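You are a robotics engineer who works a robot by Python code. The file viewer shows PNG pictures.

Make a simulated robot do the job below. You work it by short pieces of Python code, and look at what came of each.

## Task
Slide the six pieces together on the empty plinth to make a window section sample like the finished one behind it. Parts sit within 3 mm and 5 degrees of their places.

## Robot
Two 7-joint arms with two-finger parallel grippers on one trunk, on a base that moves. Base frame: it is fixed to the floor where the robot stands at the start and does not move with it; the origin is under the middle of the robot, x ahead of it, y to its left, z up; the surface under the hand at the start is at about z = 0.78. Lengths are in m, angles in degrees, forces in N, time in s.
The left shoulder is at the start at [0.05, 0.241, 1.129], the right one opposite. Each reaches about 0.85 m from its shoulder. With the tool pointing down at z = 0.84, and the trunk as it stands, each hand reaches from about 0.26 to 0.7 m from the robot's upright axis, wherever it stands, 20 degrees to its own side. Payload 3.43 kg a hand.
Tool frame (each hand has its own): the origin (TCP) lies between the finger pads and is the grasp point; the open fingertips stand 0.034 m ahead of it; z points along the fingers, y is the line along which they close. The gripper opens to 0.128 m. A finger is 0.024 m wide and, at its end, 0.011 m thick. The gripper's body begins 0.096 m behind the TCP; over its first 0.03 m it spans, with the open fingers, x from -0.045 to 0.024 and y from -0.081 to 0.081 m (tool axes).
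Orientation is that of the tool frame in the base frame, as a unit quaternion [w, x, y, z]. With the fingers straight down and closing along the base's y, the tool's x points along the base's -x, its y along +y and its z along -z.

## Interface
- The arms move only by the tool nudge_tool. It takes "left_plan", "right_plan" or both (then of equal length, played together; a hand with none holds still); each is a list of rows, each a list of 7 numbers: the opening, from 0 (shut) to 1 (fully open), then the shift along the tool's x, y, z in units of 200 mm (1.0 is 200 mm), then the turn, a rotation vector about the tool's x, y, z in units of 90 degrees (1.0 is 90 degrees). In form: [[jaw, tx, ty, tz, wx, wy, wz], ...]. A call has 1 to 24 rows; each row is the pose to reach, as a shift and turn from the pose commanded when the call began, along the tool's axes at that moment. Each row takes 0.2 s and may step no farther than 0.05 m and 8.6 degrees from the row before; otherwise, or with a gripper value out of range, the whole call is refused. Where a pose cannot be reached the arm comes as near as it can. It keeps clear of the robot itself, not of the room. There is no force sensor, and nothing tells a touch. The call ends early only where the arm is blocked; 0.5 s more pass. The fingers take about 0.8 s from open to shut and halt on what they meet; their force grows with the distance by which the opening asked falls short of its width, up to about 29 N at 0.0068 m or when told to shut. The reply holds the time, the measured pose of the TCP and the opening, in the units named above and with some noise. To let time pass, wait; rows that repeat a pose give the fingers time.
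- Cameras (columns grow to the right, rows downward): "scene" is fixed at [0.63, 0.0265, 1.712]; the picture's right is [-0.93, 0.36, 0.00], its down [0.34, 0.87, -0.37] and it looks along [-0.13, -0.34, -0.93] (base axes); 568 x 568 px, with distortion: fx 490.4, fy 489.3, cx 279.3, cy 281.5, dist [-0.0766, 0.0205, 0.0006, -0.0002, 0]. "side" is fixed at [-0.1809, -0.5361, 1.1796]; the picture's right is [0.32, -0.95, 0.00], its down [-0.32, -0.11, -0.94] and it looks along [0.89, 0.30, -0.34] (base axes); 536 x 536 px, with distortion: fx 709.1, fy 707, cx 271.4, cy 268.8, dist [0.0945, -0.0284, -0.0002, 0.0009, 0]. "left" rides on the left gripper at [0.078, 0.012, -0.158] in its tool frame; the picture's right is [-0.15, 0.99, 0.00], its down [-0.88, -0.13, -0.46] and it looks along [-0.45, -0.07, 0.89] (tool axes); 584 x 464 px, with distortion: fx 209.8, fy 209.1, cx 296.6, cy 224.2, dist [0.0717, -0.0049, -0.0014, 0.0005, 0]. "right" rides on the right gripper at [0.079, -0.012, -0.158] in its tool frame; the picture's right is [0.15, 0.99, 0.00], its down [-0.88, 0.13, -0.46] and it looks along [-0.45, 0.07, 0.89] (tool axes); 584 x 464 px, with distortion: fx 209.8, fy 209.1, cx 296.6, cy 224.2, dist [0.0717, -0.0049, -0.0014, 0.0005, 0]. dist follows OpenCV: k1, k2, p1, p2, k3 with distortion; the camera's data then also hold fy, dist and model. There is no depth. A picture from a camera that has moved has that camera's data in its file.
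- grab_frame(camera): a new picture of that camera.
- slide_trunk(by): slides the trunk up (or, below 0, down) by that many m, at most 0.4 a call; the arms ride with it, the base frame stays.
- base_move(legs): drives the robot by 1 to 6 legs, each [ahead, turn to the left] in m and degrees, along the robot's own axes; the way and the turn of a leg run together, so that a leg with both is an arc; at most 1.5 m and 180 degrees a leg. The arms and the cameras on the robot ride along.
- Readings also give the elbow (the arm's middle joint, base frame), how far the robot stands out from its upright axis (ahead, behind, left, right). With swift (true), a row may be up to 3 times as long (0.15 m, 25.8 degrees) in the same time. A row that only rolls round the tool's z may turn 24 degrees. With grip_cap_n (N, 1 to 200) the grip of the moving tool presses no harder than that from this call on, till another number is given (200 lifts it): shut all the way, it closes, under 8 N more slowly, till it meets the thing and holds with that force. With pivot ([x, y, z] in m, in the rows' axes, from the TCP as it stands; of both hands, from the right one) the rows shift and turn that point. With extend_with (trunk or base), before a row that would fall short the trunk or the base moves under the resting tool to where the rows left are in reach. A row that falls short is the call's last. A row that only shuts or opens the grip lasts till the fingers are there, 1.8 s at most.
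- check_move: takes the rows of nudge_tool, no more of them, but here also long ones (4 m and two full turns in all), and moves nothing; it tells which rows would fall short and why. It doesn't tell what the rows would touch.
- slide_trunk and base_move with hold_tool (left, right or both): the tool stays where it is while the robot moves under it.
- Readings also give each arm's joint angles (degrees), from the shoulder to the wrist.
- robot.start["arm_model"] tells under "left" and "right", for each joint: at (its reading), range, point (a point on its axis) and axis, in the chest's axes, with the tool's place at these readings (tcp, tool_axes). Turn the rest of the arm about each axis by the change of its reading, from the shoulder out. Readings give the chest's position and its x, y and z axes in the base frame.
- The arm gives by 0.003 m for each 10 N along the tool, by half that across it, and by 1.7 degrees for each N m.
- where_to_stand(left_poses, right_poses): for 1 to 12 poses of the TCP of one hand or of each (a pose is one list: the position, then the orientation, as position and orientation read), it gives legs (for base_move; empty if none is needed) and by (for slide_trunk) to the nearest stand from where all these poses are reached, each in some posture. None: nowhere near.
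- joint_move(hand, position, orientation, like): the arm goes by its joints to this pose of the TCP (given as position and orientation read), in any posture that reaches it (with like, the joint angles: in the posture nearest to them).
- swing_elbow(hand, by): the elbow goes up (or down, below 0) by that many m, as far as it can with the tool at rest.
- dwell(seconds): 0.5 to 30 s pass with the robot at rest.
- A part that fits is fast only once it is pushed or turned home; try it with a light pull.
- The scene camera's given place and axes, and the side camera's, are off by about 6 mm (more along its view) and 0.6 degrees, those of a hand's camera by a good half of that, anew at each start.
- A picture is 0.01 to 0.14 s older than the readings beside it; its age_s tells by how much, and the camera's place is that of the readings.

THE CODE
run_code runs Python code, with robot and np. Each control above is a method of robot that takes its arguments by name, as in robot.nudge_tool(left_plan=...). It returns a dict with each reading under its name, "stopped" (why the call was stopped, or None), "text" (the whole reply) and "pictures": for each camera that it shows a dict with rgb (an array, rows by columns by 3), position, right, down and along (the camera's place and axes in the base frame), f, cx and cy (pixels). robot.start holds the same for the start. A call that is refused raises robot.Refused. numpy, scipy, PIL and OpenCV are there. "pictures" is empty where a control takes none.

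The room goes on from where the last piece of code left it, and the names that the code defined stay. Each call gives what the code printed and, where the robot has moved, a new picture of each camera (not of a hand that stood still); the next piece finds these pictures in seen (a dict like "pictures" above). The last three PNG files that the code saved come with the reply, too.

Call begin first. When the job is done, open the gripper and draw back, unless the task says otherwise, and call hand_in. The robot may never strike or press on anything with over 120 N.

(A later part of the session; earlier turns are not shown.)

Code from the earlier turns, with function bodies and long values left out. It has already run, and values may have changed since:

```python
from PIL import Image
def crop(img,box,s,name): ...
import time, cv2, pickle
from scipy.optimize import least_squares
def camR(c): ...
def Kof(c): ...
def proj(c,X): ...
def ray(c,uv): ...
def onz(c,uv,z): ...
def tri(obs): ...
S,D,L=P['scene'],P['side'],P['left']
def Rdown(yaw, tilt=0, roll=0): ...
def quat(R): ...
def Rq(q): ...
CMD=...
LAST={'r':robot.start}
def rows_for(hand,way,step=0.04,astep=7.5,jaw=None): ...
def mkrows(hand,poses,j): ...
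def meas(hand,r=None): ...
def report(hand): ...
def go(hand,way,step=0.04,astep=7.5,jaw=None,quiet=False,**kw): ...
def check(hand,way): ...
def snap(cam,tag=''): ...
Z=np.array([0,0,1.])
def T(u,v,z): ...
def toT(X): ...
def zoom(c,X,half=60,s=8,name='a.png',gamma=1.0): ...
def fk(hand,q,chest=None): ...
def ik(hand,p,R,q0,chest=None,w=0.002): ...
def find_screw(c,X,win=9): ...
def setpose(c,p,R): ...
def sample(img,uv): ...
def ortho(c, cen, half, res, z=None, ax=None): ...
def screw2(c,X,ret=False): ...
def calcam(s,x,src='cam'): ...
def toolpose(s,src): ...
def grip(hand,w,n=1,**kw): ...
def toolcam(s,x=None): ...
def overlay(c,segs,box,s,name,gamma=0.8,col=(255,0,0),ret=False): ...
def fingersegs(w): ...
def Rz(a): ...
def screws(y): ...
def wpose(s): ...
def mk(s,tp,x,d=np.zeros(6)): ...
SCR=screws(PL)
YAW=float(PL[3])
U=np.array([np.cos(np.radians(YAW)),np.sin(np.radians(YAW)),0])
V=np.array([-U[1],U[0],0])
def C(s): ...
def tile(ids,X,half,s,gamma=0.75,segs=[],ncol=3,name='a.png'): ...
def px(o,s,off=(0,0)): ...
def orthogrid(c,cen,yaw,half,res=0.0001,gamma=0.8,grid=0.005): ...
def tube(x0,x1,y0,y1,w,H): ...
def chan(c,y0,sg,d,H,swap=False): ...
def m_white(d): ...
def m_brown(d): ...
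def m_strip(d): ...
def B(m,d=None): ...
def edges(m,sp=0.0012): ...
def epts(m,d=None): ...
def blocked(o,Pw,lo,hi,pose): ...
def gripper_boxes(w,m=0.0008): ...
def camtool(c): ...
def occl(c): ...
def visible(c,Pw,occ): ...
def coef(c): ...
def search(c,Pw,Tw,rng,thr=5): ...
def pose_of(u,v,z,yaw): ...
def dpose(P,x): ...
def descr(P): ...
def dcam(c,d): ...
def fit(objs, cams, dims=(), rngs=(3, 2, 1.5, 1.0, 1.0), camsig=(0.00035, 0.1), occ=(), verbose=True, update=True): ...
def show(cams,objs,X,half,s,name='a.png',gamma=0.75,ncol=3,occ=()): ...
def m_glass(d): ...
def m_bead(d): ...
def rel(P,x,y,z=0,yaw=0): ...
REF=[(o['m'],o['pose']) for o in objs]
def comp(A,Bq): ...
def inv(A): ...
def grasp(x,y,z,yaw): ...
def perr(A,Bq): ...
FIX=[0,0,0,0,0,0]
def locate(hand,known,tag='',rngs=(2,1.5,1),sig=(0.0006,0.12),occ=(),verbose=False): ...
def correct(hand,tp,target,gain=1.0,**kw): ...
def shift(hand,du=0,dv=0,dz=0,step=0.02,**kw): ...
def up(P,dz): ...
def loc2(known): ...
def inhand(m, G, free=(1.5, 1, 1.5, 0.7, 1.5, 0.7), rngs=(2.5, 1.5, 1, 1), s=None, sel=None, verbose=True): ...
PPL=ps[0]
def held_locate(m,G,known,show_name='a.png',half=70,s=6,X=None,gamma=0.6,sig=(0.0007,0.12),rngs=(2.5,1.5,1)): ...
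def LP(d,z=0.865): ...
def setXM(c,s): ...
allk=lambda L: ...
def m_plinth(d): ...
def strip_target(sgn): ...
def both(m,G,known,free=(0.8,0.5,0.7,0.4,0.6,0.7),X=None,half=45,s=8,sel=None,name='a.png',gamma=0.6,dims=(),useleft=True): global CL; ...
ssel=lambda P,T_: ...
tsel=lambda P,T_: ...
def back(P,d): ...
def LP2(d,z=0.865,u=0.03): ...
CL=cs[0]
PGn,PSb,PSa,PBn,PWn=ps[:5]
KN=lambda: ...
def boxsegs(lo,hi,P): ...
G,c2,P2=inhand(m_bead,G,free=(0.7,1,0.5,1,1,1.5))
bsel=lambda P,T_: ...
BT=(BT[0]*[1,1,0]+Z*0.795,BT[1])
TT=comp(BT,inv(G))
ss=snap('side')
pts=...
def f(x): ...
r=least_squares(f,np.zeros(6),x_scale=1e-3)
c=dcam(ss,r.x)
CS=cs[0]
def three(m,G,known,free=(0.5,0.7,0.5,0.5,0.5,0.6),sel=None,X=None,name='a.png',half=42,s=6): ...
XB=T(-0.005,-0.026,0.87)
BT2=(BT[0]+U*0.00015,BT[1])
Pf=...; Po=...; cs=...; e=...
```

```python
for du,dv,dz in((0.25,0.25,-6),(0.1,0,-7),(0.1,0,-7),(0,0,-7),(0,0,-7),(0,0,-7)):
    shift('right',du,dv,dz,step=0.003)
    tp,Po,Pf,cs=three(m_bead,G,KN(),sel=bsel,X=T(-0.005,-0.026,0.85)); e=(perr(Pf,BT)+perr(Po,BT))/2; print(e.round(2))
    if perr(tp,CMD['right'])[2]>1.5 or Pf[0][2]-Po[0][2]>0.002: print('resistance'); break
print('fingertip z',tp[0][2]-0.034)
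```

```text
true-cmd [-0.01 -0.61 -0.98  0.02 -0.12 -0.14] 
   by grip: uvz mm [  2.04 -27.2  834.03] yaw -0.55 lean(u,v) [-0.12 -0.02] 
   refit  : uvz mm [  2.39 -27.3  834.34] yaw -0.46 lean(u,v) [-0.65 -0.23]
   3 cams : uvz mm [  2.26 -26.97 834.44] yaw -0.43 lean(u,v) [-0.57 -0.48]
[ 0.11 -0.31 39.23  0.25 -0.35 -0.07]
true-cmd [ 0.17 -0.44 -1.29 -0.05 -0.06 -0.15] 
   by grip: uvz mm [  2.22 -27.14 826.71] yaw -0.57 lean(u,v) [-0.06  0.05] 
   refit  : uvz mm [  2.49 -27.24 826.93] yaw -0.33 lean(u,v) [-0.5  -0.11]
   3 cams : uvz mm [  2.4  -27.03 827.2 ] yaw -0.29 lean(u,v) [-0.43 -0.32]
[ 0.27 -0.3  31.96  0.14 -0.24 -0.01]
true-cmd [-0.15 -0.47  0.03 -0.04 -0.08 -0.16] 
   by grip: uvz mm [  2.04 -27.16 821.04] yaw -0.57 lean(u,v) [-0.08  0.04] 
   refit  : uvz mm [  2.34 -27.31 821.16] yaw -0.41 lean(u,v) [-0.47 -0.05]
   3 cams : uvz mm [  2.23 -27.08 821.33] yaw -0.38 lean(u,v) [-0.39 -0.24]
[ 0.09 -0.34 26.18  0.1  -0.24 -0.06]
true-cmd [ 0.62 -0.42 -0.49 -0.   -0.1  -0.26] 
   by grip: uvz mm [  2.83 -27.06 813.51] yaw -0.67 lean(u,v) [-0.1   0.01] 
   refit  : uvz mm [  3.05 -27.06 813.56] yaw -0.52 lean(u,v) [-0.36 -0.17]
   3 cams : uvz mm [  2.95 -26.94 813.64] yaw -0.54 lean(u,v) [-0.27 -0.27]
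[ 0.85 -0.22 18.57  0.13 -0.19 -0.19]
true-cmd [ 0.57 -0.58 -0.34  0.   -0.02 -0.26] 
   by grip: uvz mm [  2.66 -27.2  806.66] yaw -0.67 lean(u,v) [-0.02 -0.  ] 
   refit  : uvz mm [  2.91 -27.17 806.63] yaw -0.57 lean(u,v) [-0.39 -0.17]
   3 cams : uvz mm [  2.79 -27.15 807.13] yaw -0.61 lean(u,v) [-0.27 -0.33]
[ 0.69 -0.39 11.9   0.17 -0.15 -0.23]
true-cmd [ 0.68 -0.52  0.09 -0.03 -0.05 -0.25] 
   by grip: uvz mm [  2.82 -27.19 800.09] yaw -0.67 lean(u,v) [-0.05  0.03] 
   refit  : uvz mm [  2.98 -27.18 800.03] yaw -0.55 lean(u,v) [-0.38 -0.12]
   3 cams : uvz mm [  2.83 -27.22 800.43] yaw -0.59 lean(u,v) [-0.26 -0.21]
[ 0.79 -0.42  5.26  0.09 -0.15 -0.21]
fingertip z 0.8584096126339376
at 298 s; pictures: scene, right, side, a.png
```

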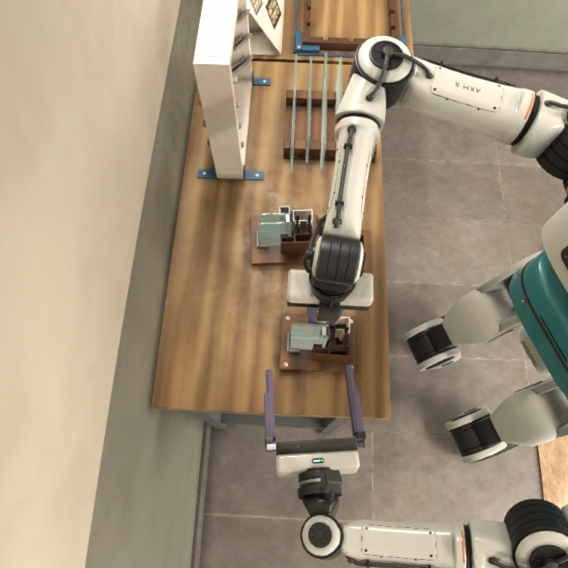

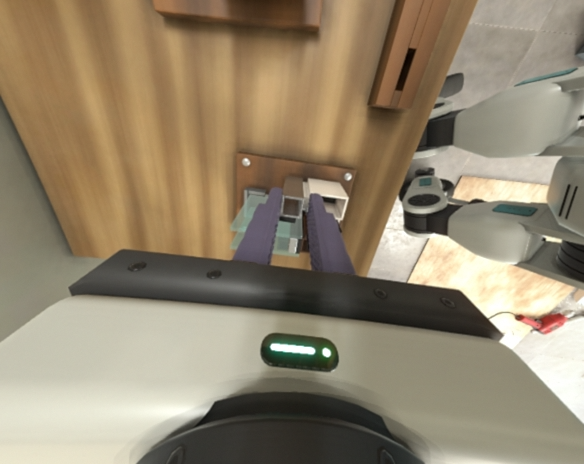

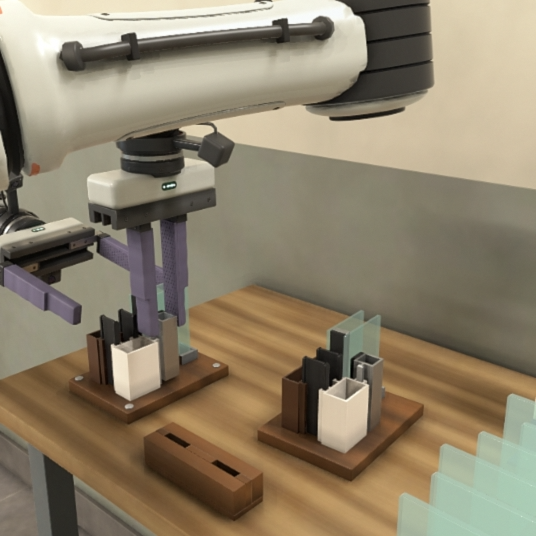

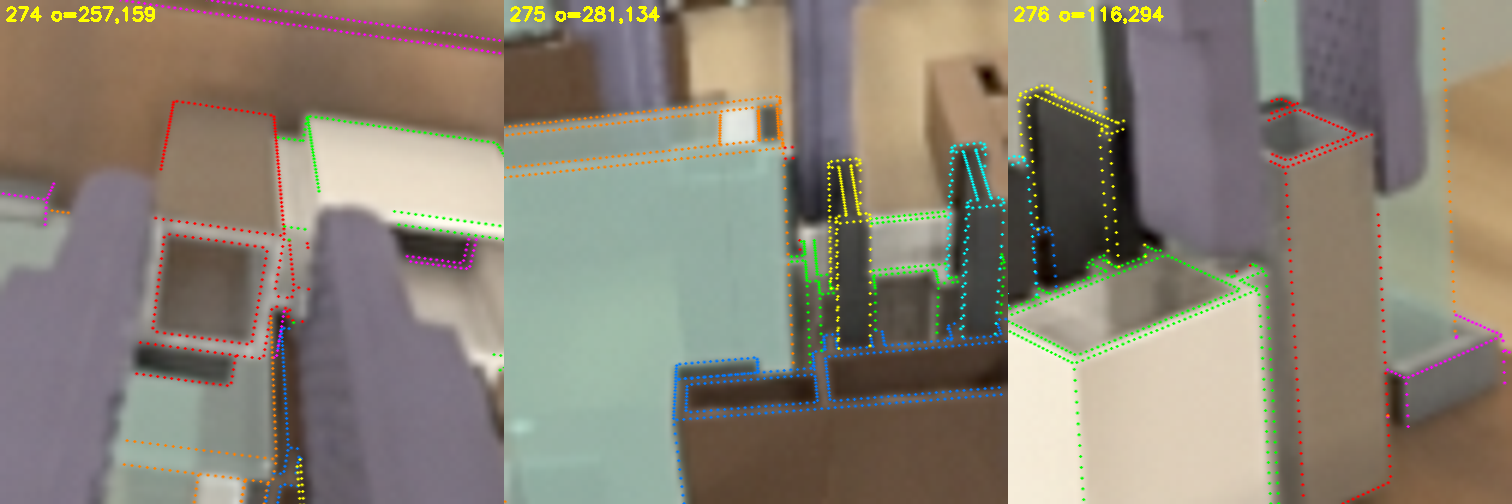

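```python
for du,dv,dz in((-0.35,0.2,-3),(0,0,-1.8),(0,0,-1.2),(0,0,-1.0)):
    shift('right',du,dv,dz,step=0.0015)
    tp,Po,Pf,cs=both(m_bead,G,KN(),sel=bsel,name=None,useleft=False); print('fingertip z',tp[0][2]-0.034)
    if perr(tp,CMD['right'])[2]>0.9: print('contact'); break
grip('right',0.034,2)
shift('right',dz=15,step=0.005); shift('right',0,-3,40,step=0.012)
sh=[snap('right')]
for p,R in[(T(0.0,0.04,0.945),Rdown(YAW+90)),(T(0.03,0.0,0.945),Rdown(YAW+45)),(T(0.07,-0.01,0.94),Rdown(YAW)),(T(0.03,-0.01,0.94),Rdown(YAW))]:
    go('right',[(p,R)],quiet=True,jaw=1.0); sh.append(snap('right'))
sl=snap('left'); cl=dict(CL); cl['rgb']=sl['rgb']; cl['id']=sl['id']; cl['occ']=[]
ss=snap('side'); c=dict(CS); c['rgb']=ss['rgb']; c['id']=ss['id']; c['occ']=[]
f6=[1,1,2,0.5,0.5,1]
objs=[dict(m=m_white,pose=PWn,free=f6),dict(m=m_brown,pose=PBn,free=f6),dict(m=m_strip,pose=PSb,free=f6),dict(m=m_strip,pose=PSa,free=f6),dict(m=m_glass,pose=PGn,free=f6),dict(m=m_bead,pose=BT,free=f6),dict(m=m_plinth,pose=PPL,free=FIX)]
ps,cs=fit(objs,[C(s) for s in sh]+[cl,c],rngs=(2.5,1.5,1,1))
for o,p,(m,r) in zip(objs[:6],ps,REF): print(m.__name__,'built',(ps[0][1].T@(p[0]-ps[0][0])*1e3).round(1),'sample',(REF[0][1][1].T@(r[0]-REF[0][1][0])*1e3).round(1))
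FIN=[(o['m'],p) for o,p in zip(objs,ps)]
show([cs[i] for i in(0,1,3,4,5,6)],FIN,T(0,0,0.85),65,4,'a.png',0.65); show([cs[i] for i in(0,1,3,4,5,6)],[],T(0,0,0.85),65,4,'b.png',0.65)
```

```text
true-cmd [ 0.34 -0.58 -0.76 -0.06 -0.09 -0.24] 
   by grip: uvz mm [  2.19 -27.11 796.25] yaw -0.66 lean(u,v) [-0.09  0.06] 
   refit  : uvz mm [  2.39 -27.07 796.12] yaw -0.56 lean(u,v) [-0.46 -0.08]
fingertip z 0.8545666368732763
true-cmd [-0.02 -0.41 -1.15 -0.1  -0.18 -0.21] 
   by grip: uvz mm [  1.97 -27.   794.06] yaw -0.62 lean(u,v) [-0.18  0.1 ] 
   refit  : uvz mm [  2.2  -26.98 793.92] yaw -0.48 lean(u,v) [-0.57 -0.02]
fingertip z 0.8523727745416758
true-cmd [ 0.07 -0.41 -0.01 -0.1  -0.16 -0.22] 
   by grip: uvz mm [  2.03 -26.99 793.99] yaw -0.63 lean(u,v) [-0.16  0.1 ] 
   refit  : uvz mm [  2.27 -26.97 793.84] yaw -0.52 lean(u,v) [-0.54 -0.02]
fingertip z 0.852310299116026
true-cmd [ 0.07 -0.39  0.92 -0.1  -0.15 -0.22] 
   by grip: uvz mm [  2.02 -26.98 793.93] yaw -0.64 lean(u,v) [-0.15  0.1 ] 
   refit  : uvz mm [  2.24 -26.99 793.77] yaw -0.52 lean(u,v) [-0.52  0.01]
fingertip z 0.8522417704860723
contact
grip right asked 0.034 width 0.0341 None
n 13185 median |r| px 0.2
  m_white uvz mm [-34.88 -24.   794.73] yaw -0.73 lean(u,v) [-0.   -0.05] sd [0.11 0.08 0.09] [0.09 0.12 0.11]
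  m_brown uvz mm [-34.27  27.28 794.87] yaw -0.22 lean(u,v) [-0.13  0.17] sd [0.11 0.14 0.11] [0.16 0.12 0.13]
  m_strip uvz mm [-45.9    3.37 796.  ] yaw -1.23 lean(u,v) [ 0.04 -0.05] sd [0.19 0.35 0.19] [0.29 0.15 0.38]
  m_strip uvz mm [-21.88   3.27 796.03] yaw -0.28 lean(u,v) [-0.43 -0.32] sd [0.18 0.44 0.19] [0.34 0.15 0.29]
  m_glass uvz mm [ 22.08   2.93 795.16] yaw -0.21 lean(u,v) [0.01 0.03] sd [0.12 0.08 0.1 ] [0.06 0.08 0.07]
  m_bead uvz mm [  1.95 -27.33 794.83] yaw -0.50 lean(u,v) [-0.04 -0.12] sd [0.1  0.12 0.12] [0.1  0.09 0.22]
  m_plinth uvz mm [  0.     0.   793.87] yaw 0.01 lean(u,v) [0. 0.] sd [0. 0. 0.] [0. 0. 0.]
  cam shifts mm [0.3, 0.6, 0.6, 0.1, 0.5, 0.3, 0.1]
m_white built [0. 0. 0.] sample [0. 0. 0.]
m_brown built [-0.  51.3  0.1] sample [-0.1 50.9  0.3]
m_strip built [-11.4  27.2   1.3] sample [-12.1  27.2  -0.1]
m_strip built [12.7 27.4  1.3] sample [12.  27.2 -0.1]
m_glass built [56.6 27.7  0.4] sample [57.3 27.4 -0.1]
m_bead built [36.9 -2.9  0.1] sample [36.8 -2.6 -0.1]
at 309 s; pictures: scene, right, side, a.png, b.png
```

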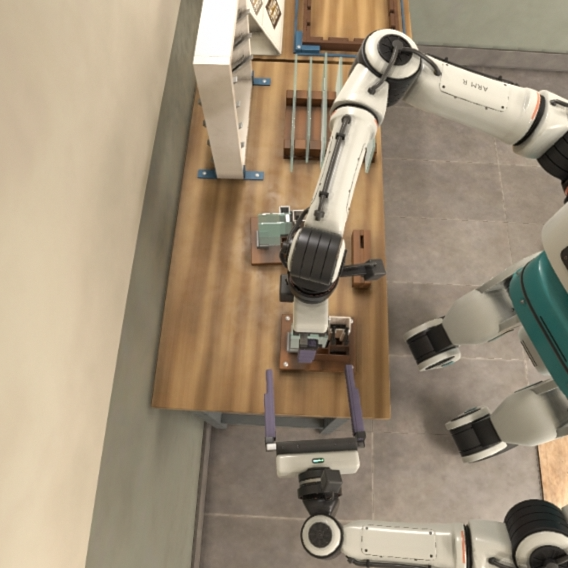

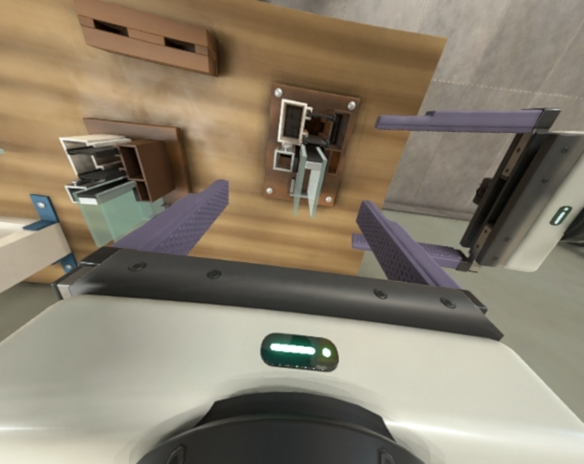

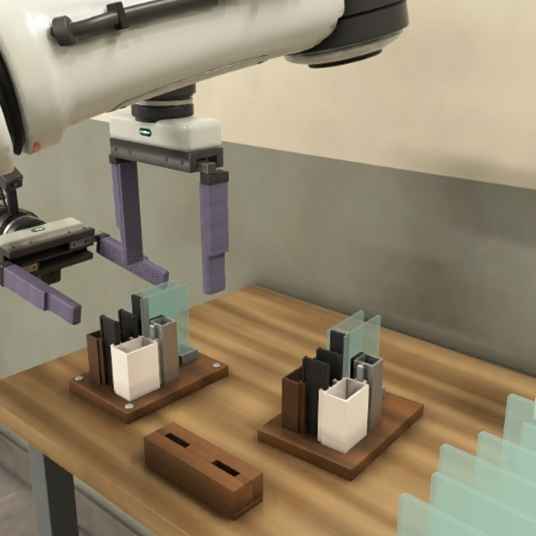

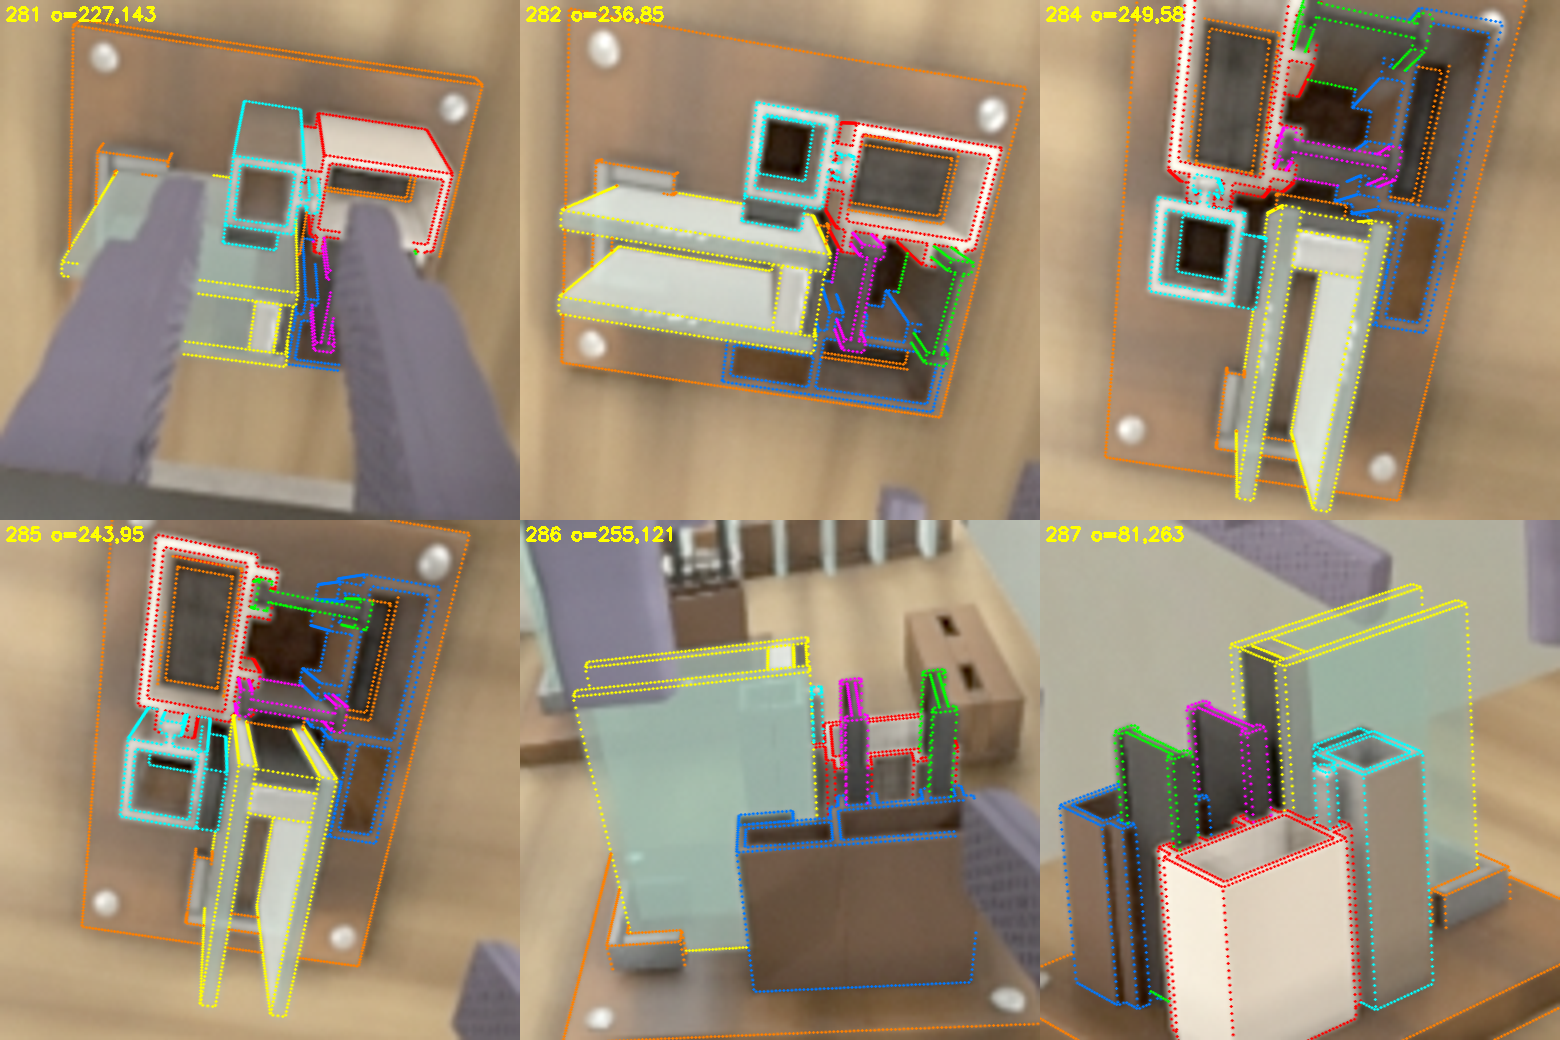

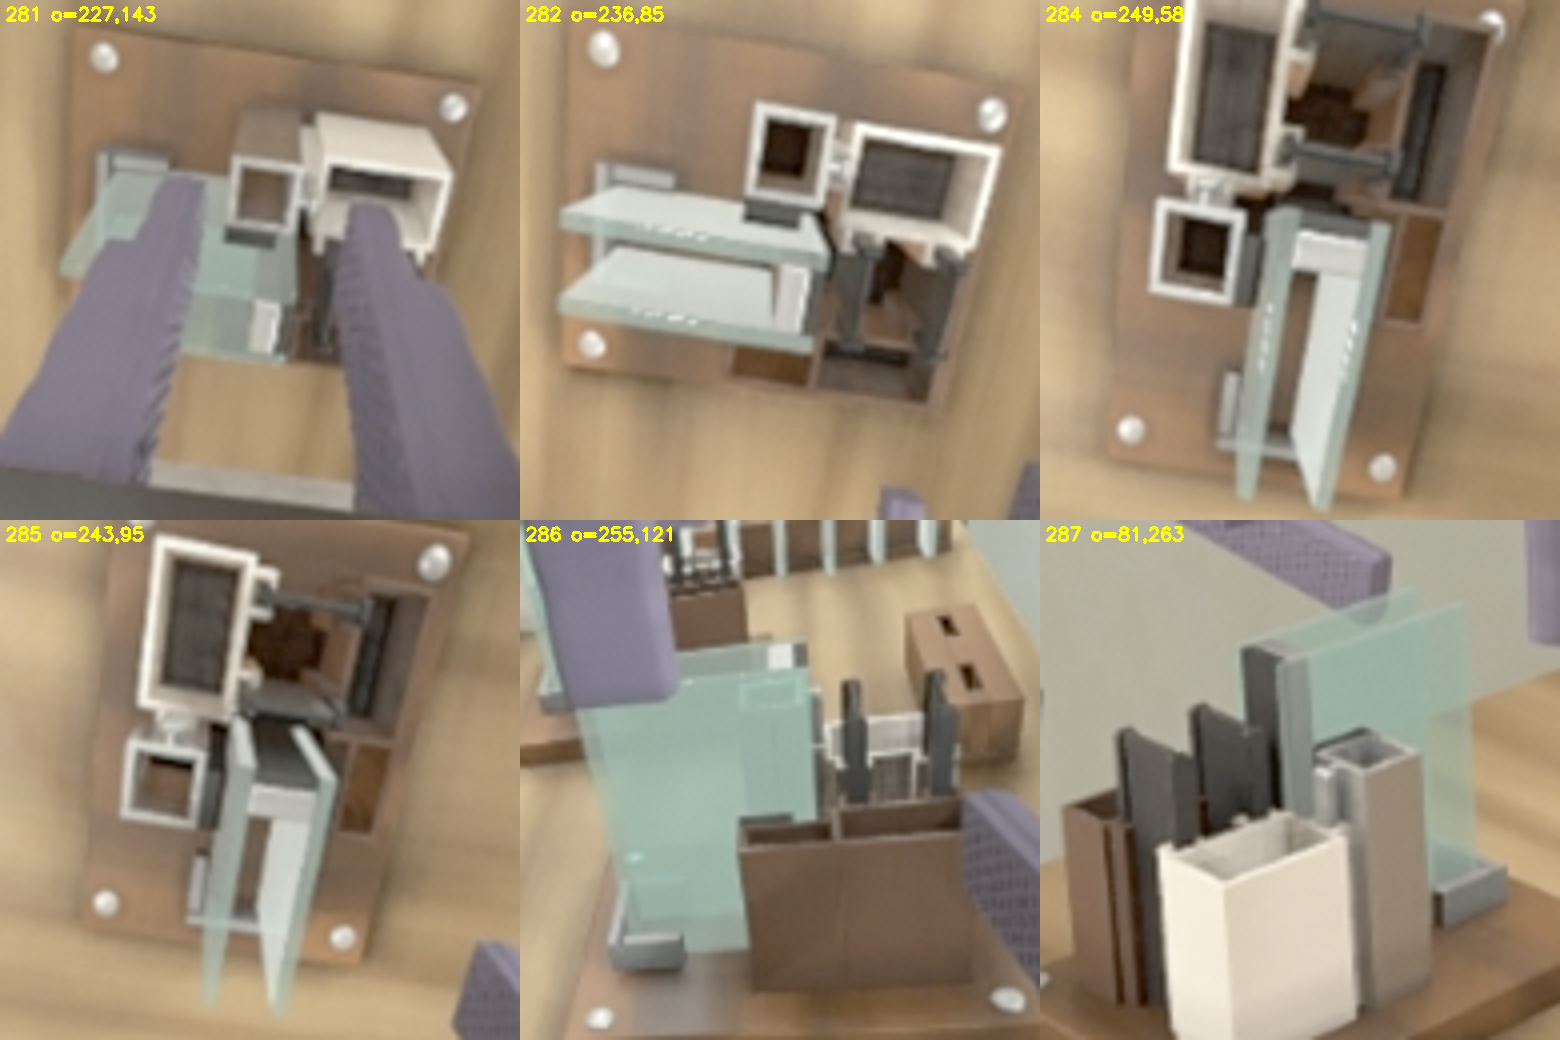

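```python
go('left',[LP2(0.18,0.92),(np.array([0.42,0.22,1.03]),Rdown(YAW+96,-40))],step=0.03,quiet=True)
go('right',[(T(0.02,-0.02,1.03),Rdown(YAW)),(np.array([0.33,-0.33,1.06]),Rdown(0))],step=0.035)
r=robot.dwell(seconds=3); LAST['r']=r
ss=snap('side'); c=dict(CS); c['rgb']=ss['rgb']; c['id']=ss['id']; c['occ']=[]
zf=[0,0,2,0,0,0]
for nm,L in(('built',FIN[:6]),('sample',REF)):
    ps,cs=fit([dict(m=m,pose=p,free=zf,sel=lambda P,T_:P[:,2]>50) for m,p in L],[c],camsig=(0.0001,0.005),rngs=(2,1.5,1),verbose=False)
    print(nm,[(m.__name__,round(float(p[0][2]-ps[0][0][2])*1e3,1)) for (m,_),p in zip(L,ps)])
sc=snap('scene')
Image.fromarray(np.hstack([cv2.resize(x[0:430,140:420],None,fx=2.5,fy=2.5,interpolation=cv2.INTER_CUBIC) for x in(S['rgb'],sc['rgb'])])).save('a.png')
crop(ss['rgb'],(50,260,450,500),4,'b.png')
print(r['left_width'],r['right_width'])
```

```text
right t 314.9 pos [ 0.3301 -0.3297  1.0591] err mm [ 0.1  0.3 -0.9] rot err [0.34 0.   0.23] w 0.1281 q [122.0, 74.8, -92.8, 121.4, 112.7, -108.8, 50.1]
built [('m_white', 0.0), ('m_brown', 0.0), ('m_strip', 1.0), ('m_strip', 1.3), ('m_glass', 0.2), ('m_bead', -0.0)]
sample [('m_white', 0.0), ('m_brown', 0.1), ('m_strip', 1.4), ('m_strip', 1.1), ('m_glass', 0.1), ('m_bead', 0.3)]
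0.1282 0.1281
at 318 s; pictures: scene, right, left, side, a.png, b.png
```

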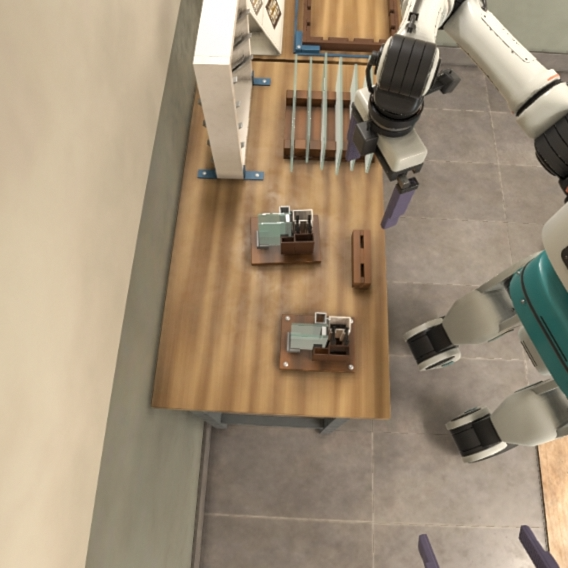

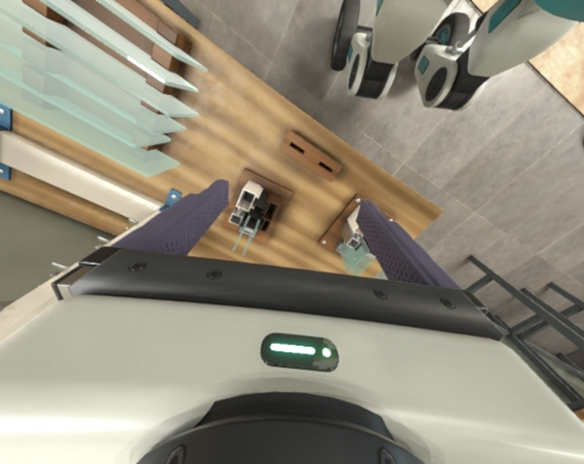

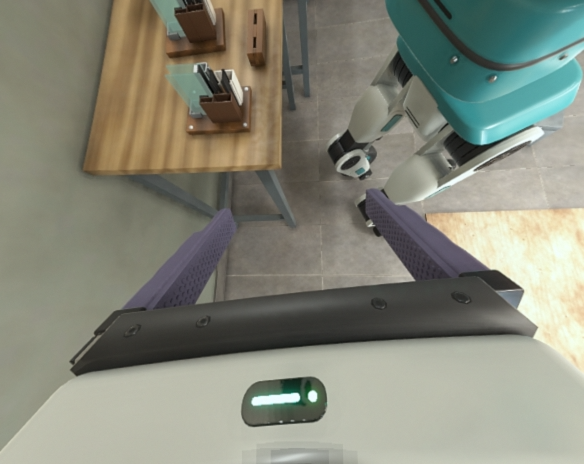

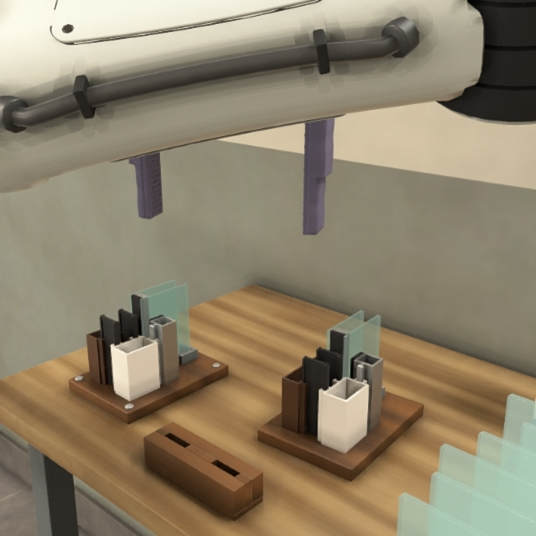

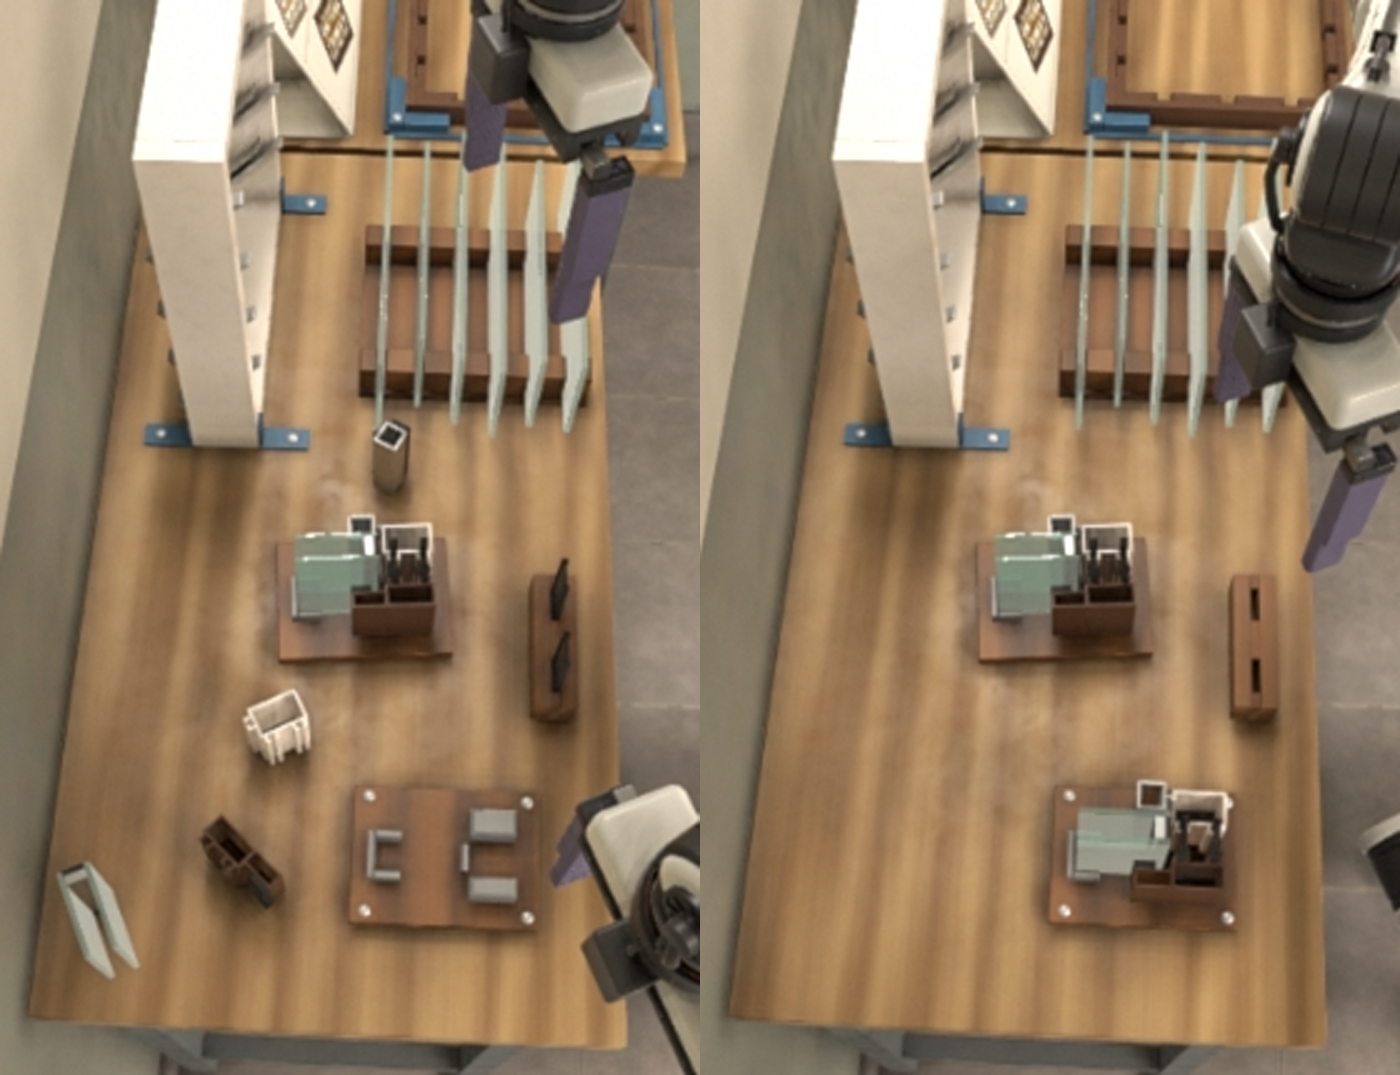

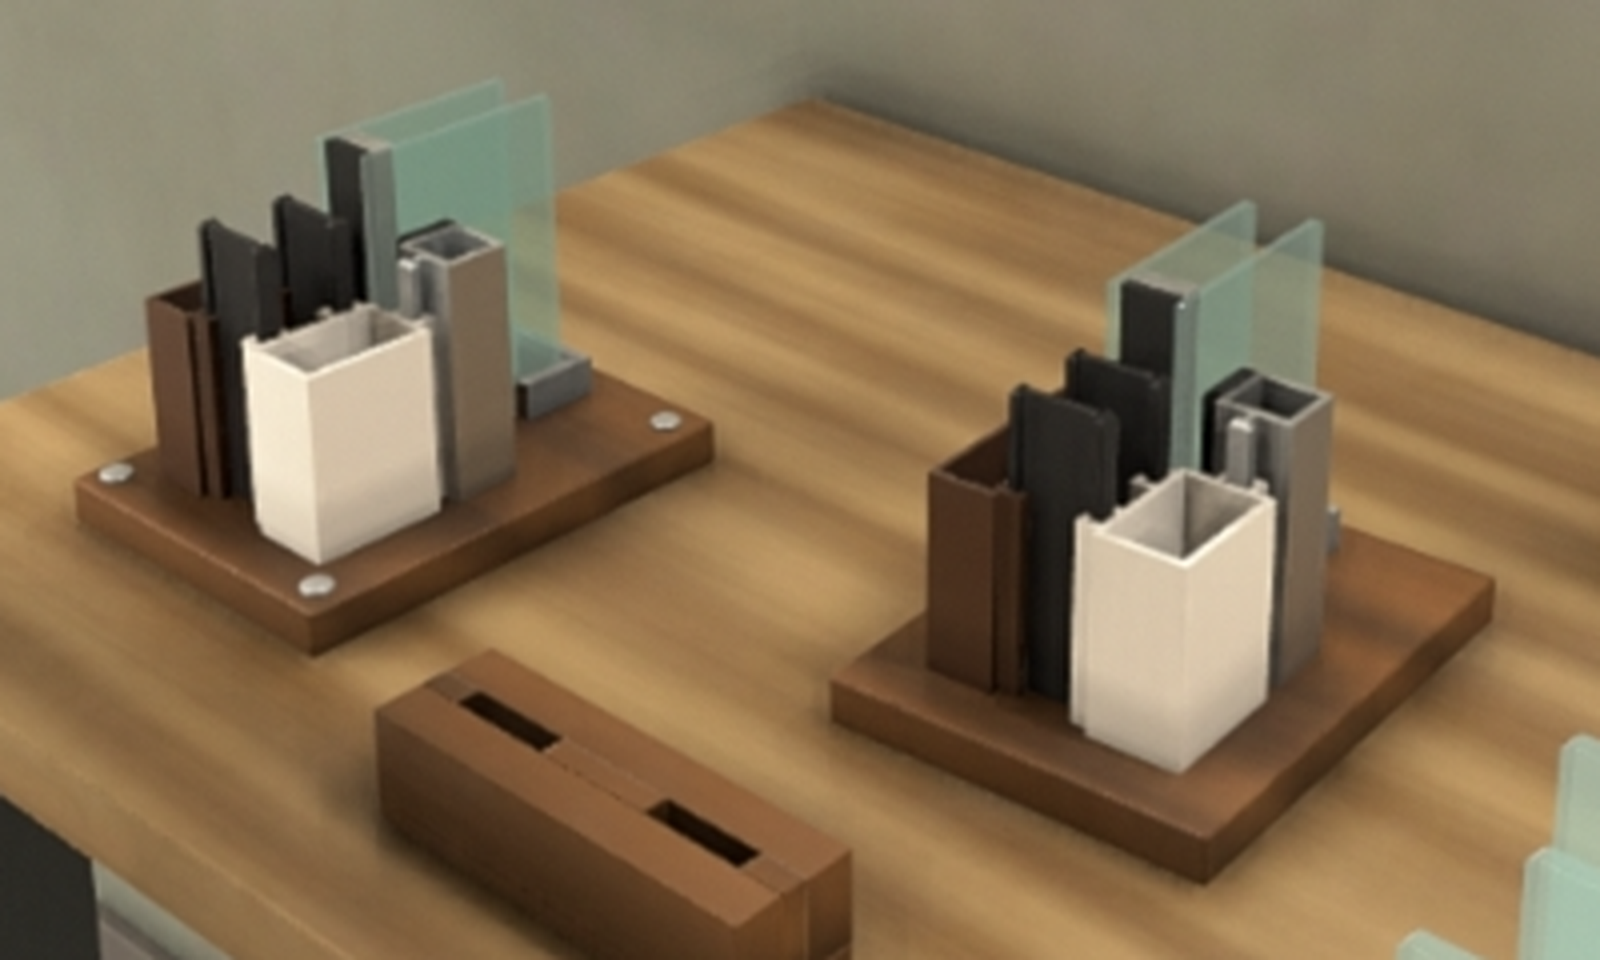

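Request:
hand_in()

```text
Handed in.
```

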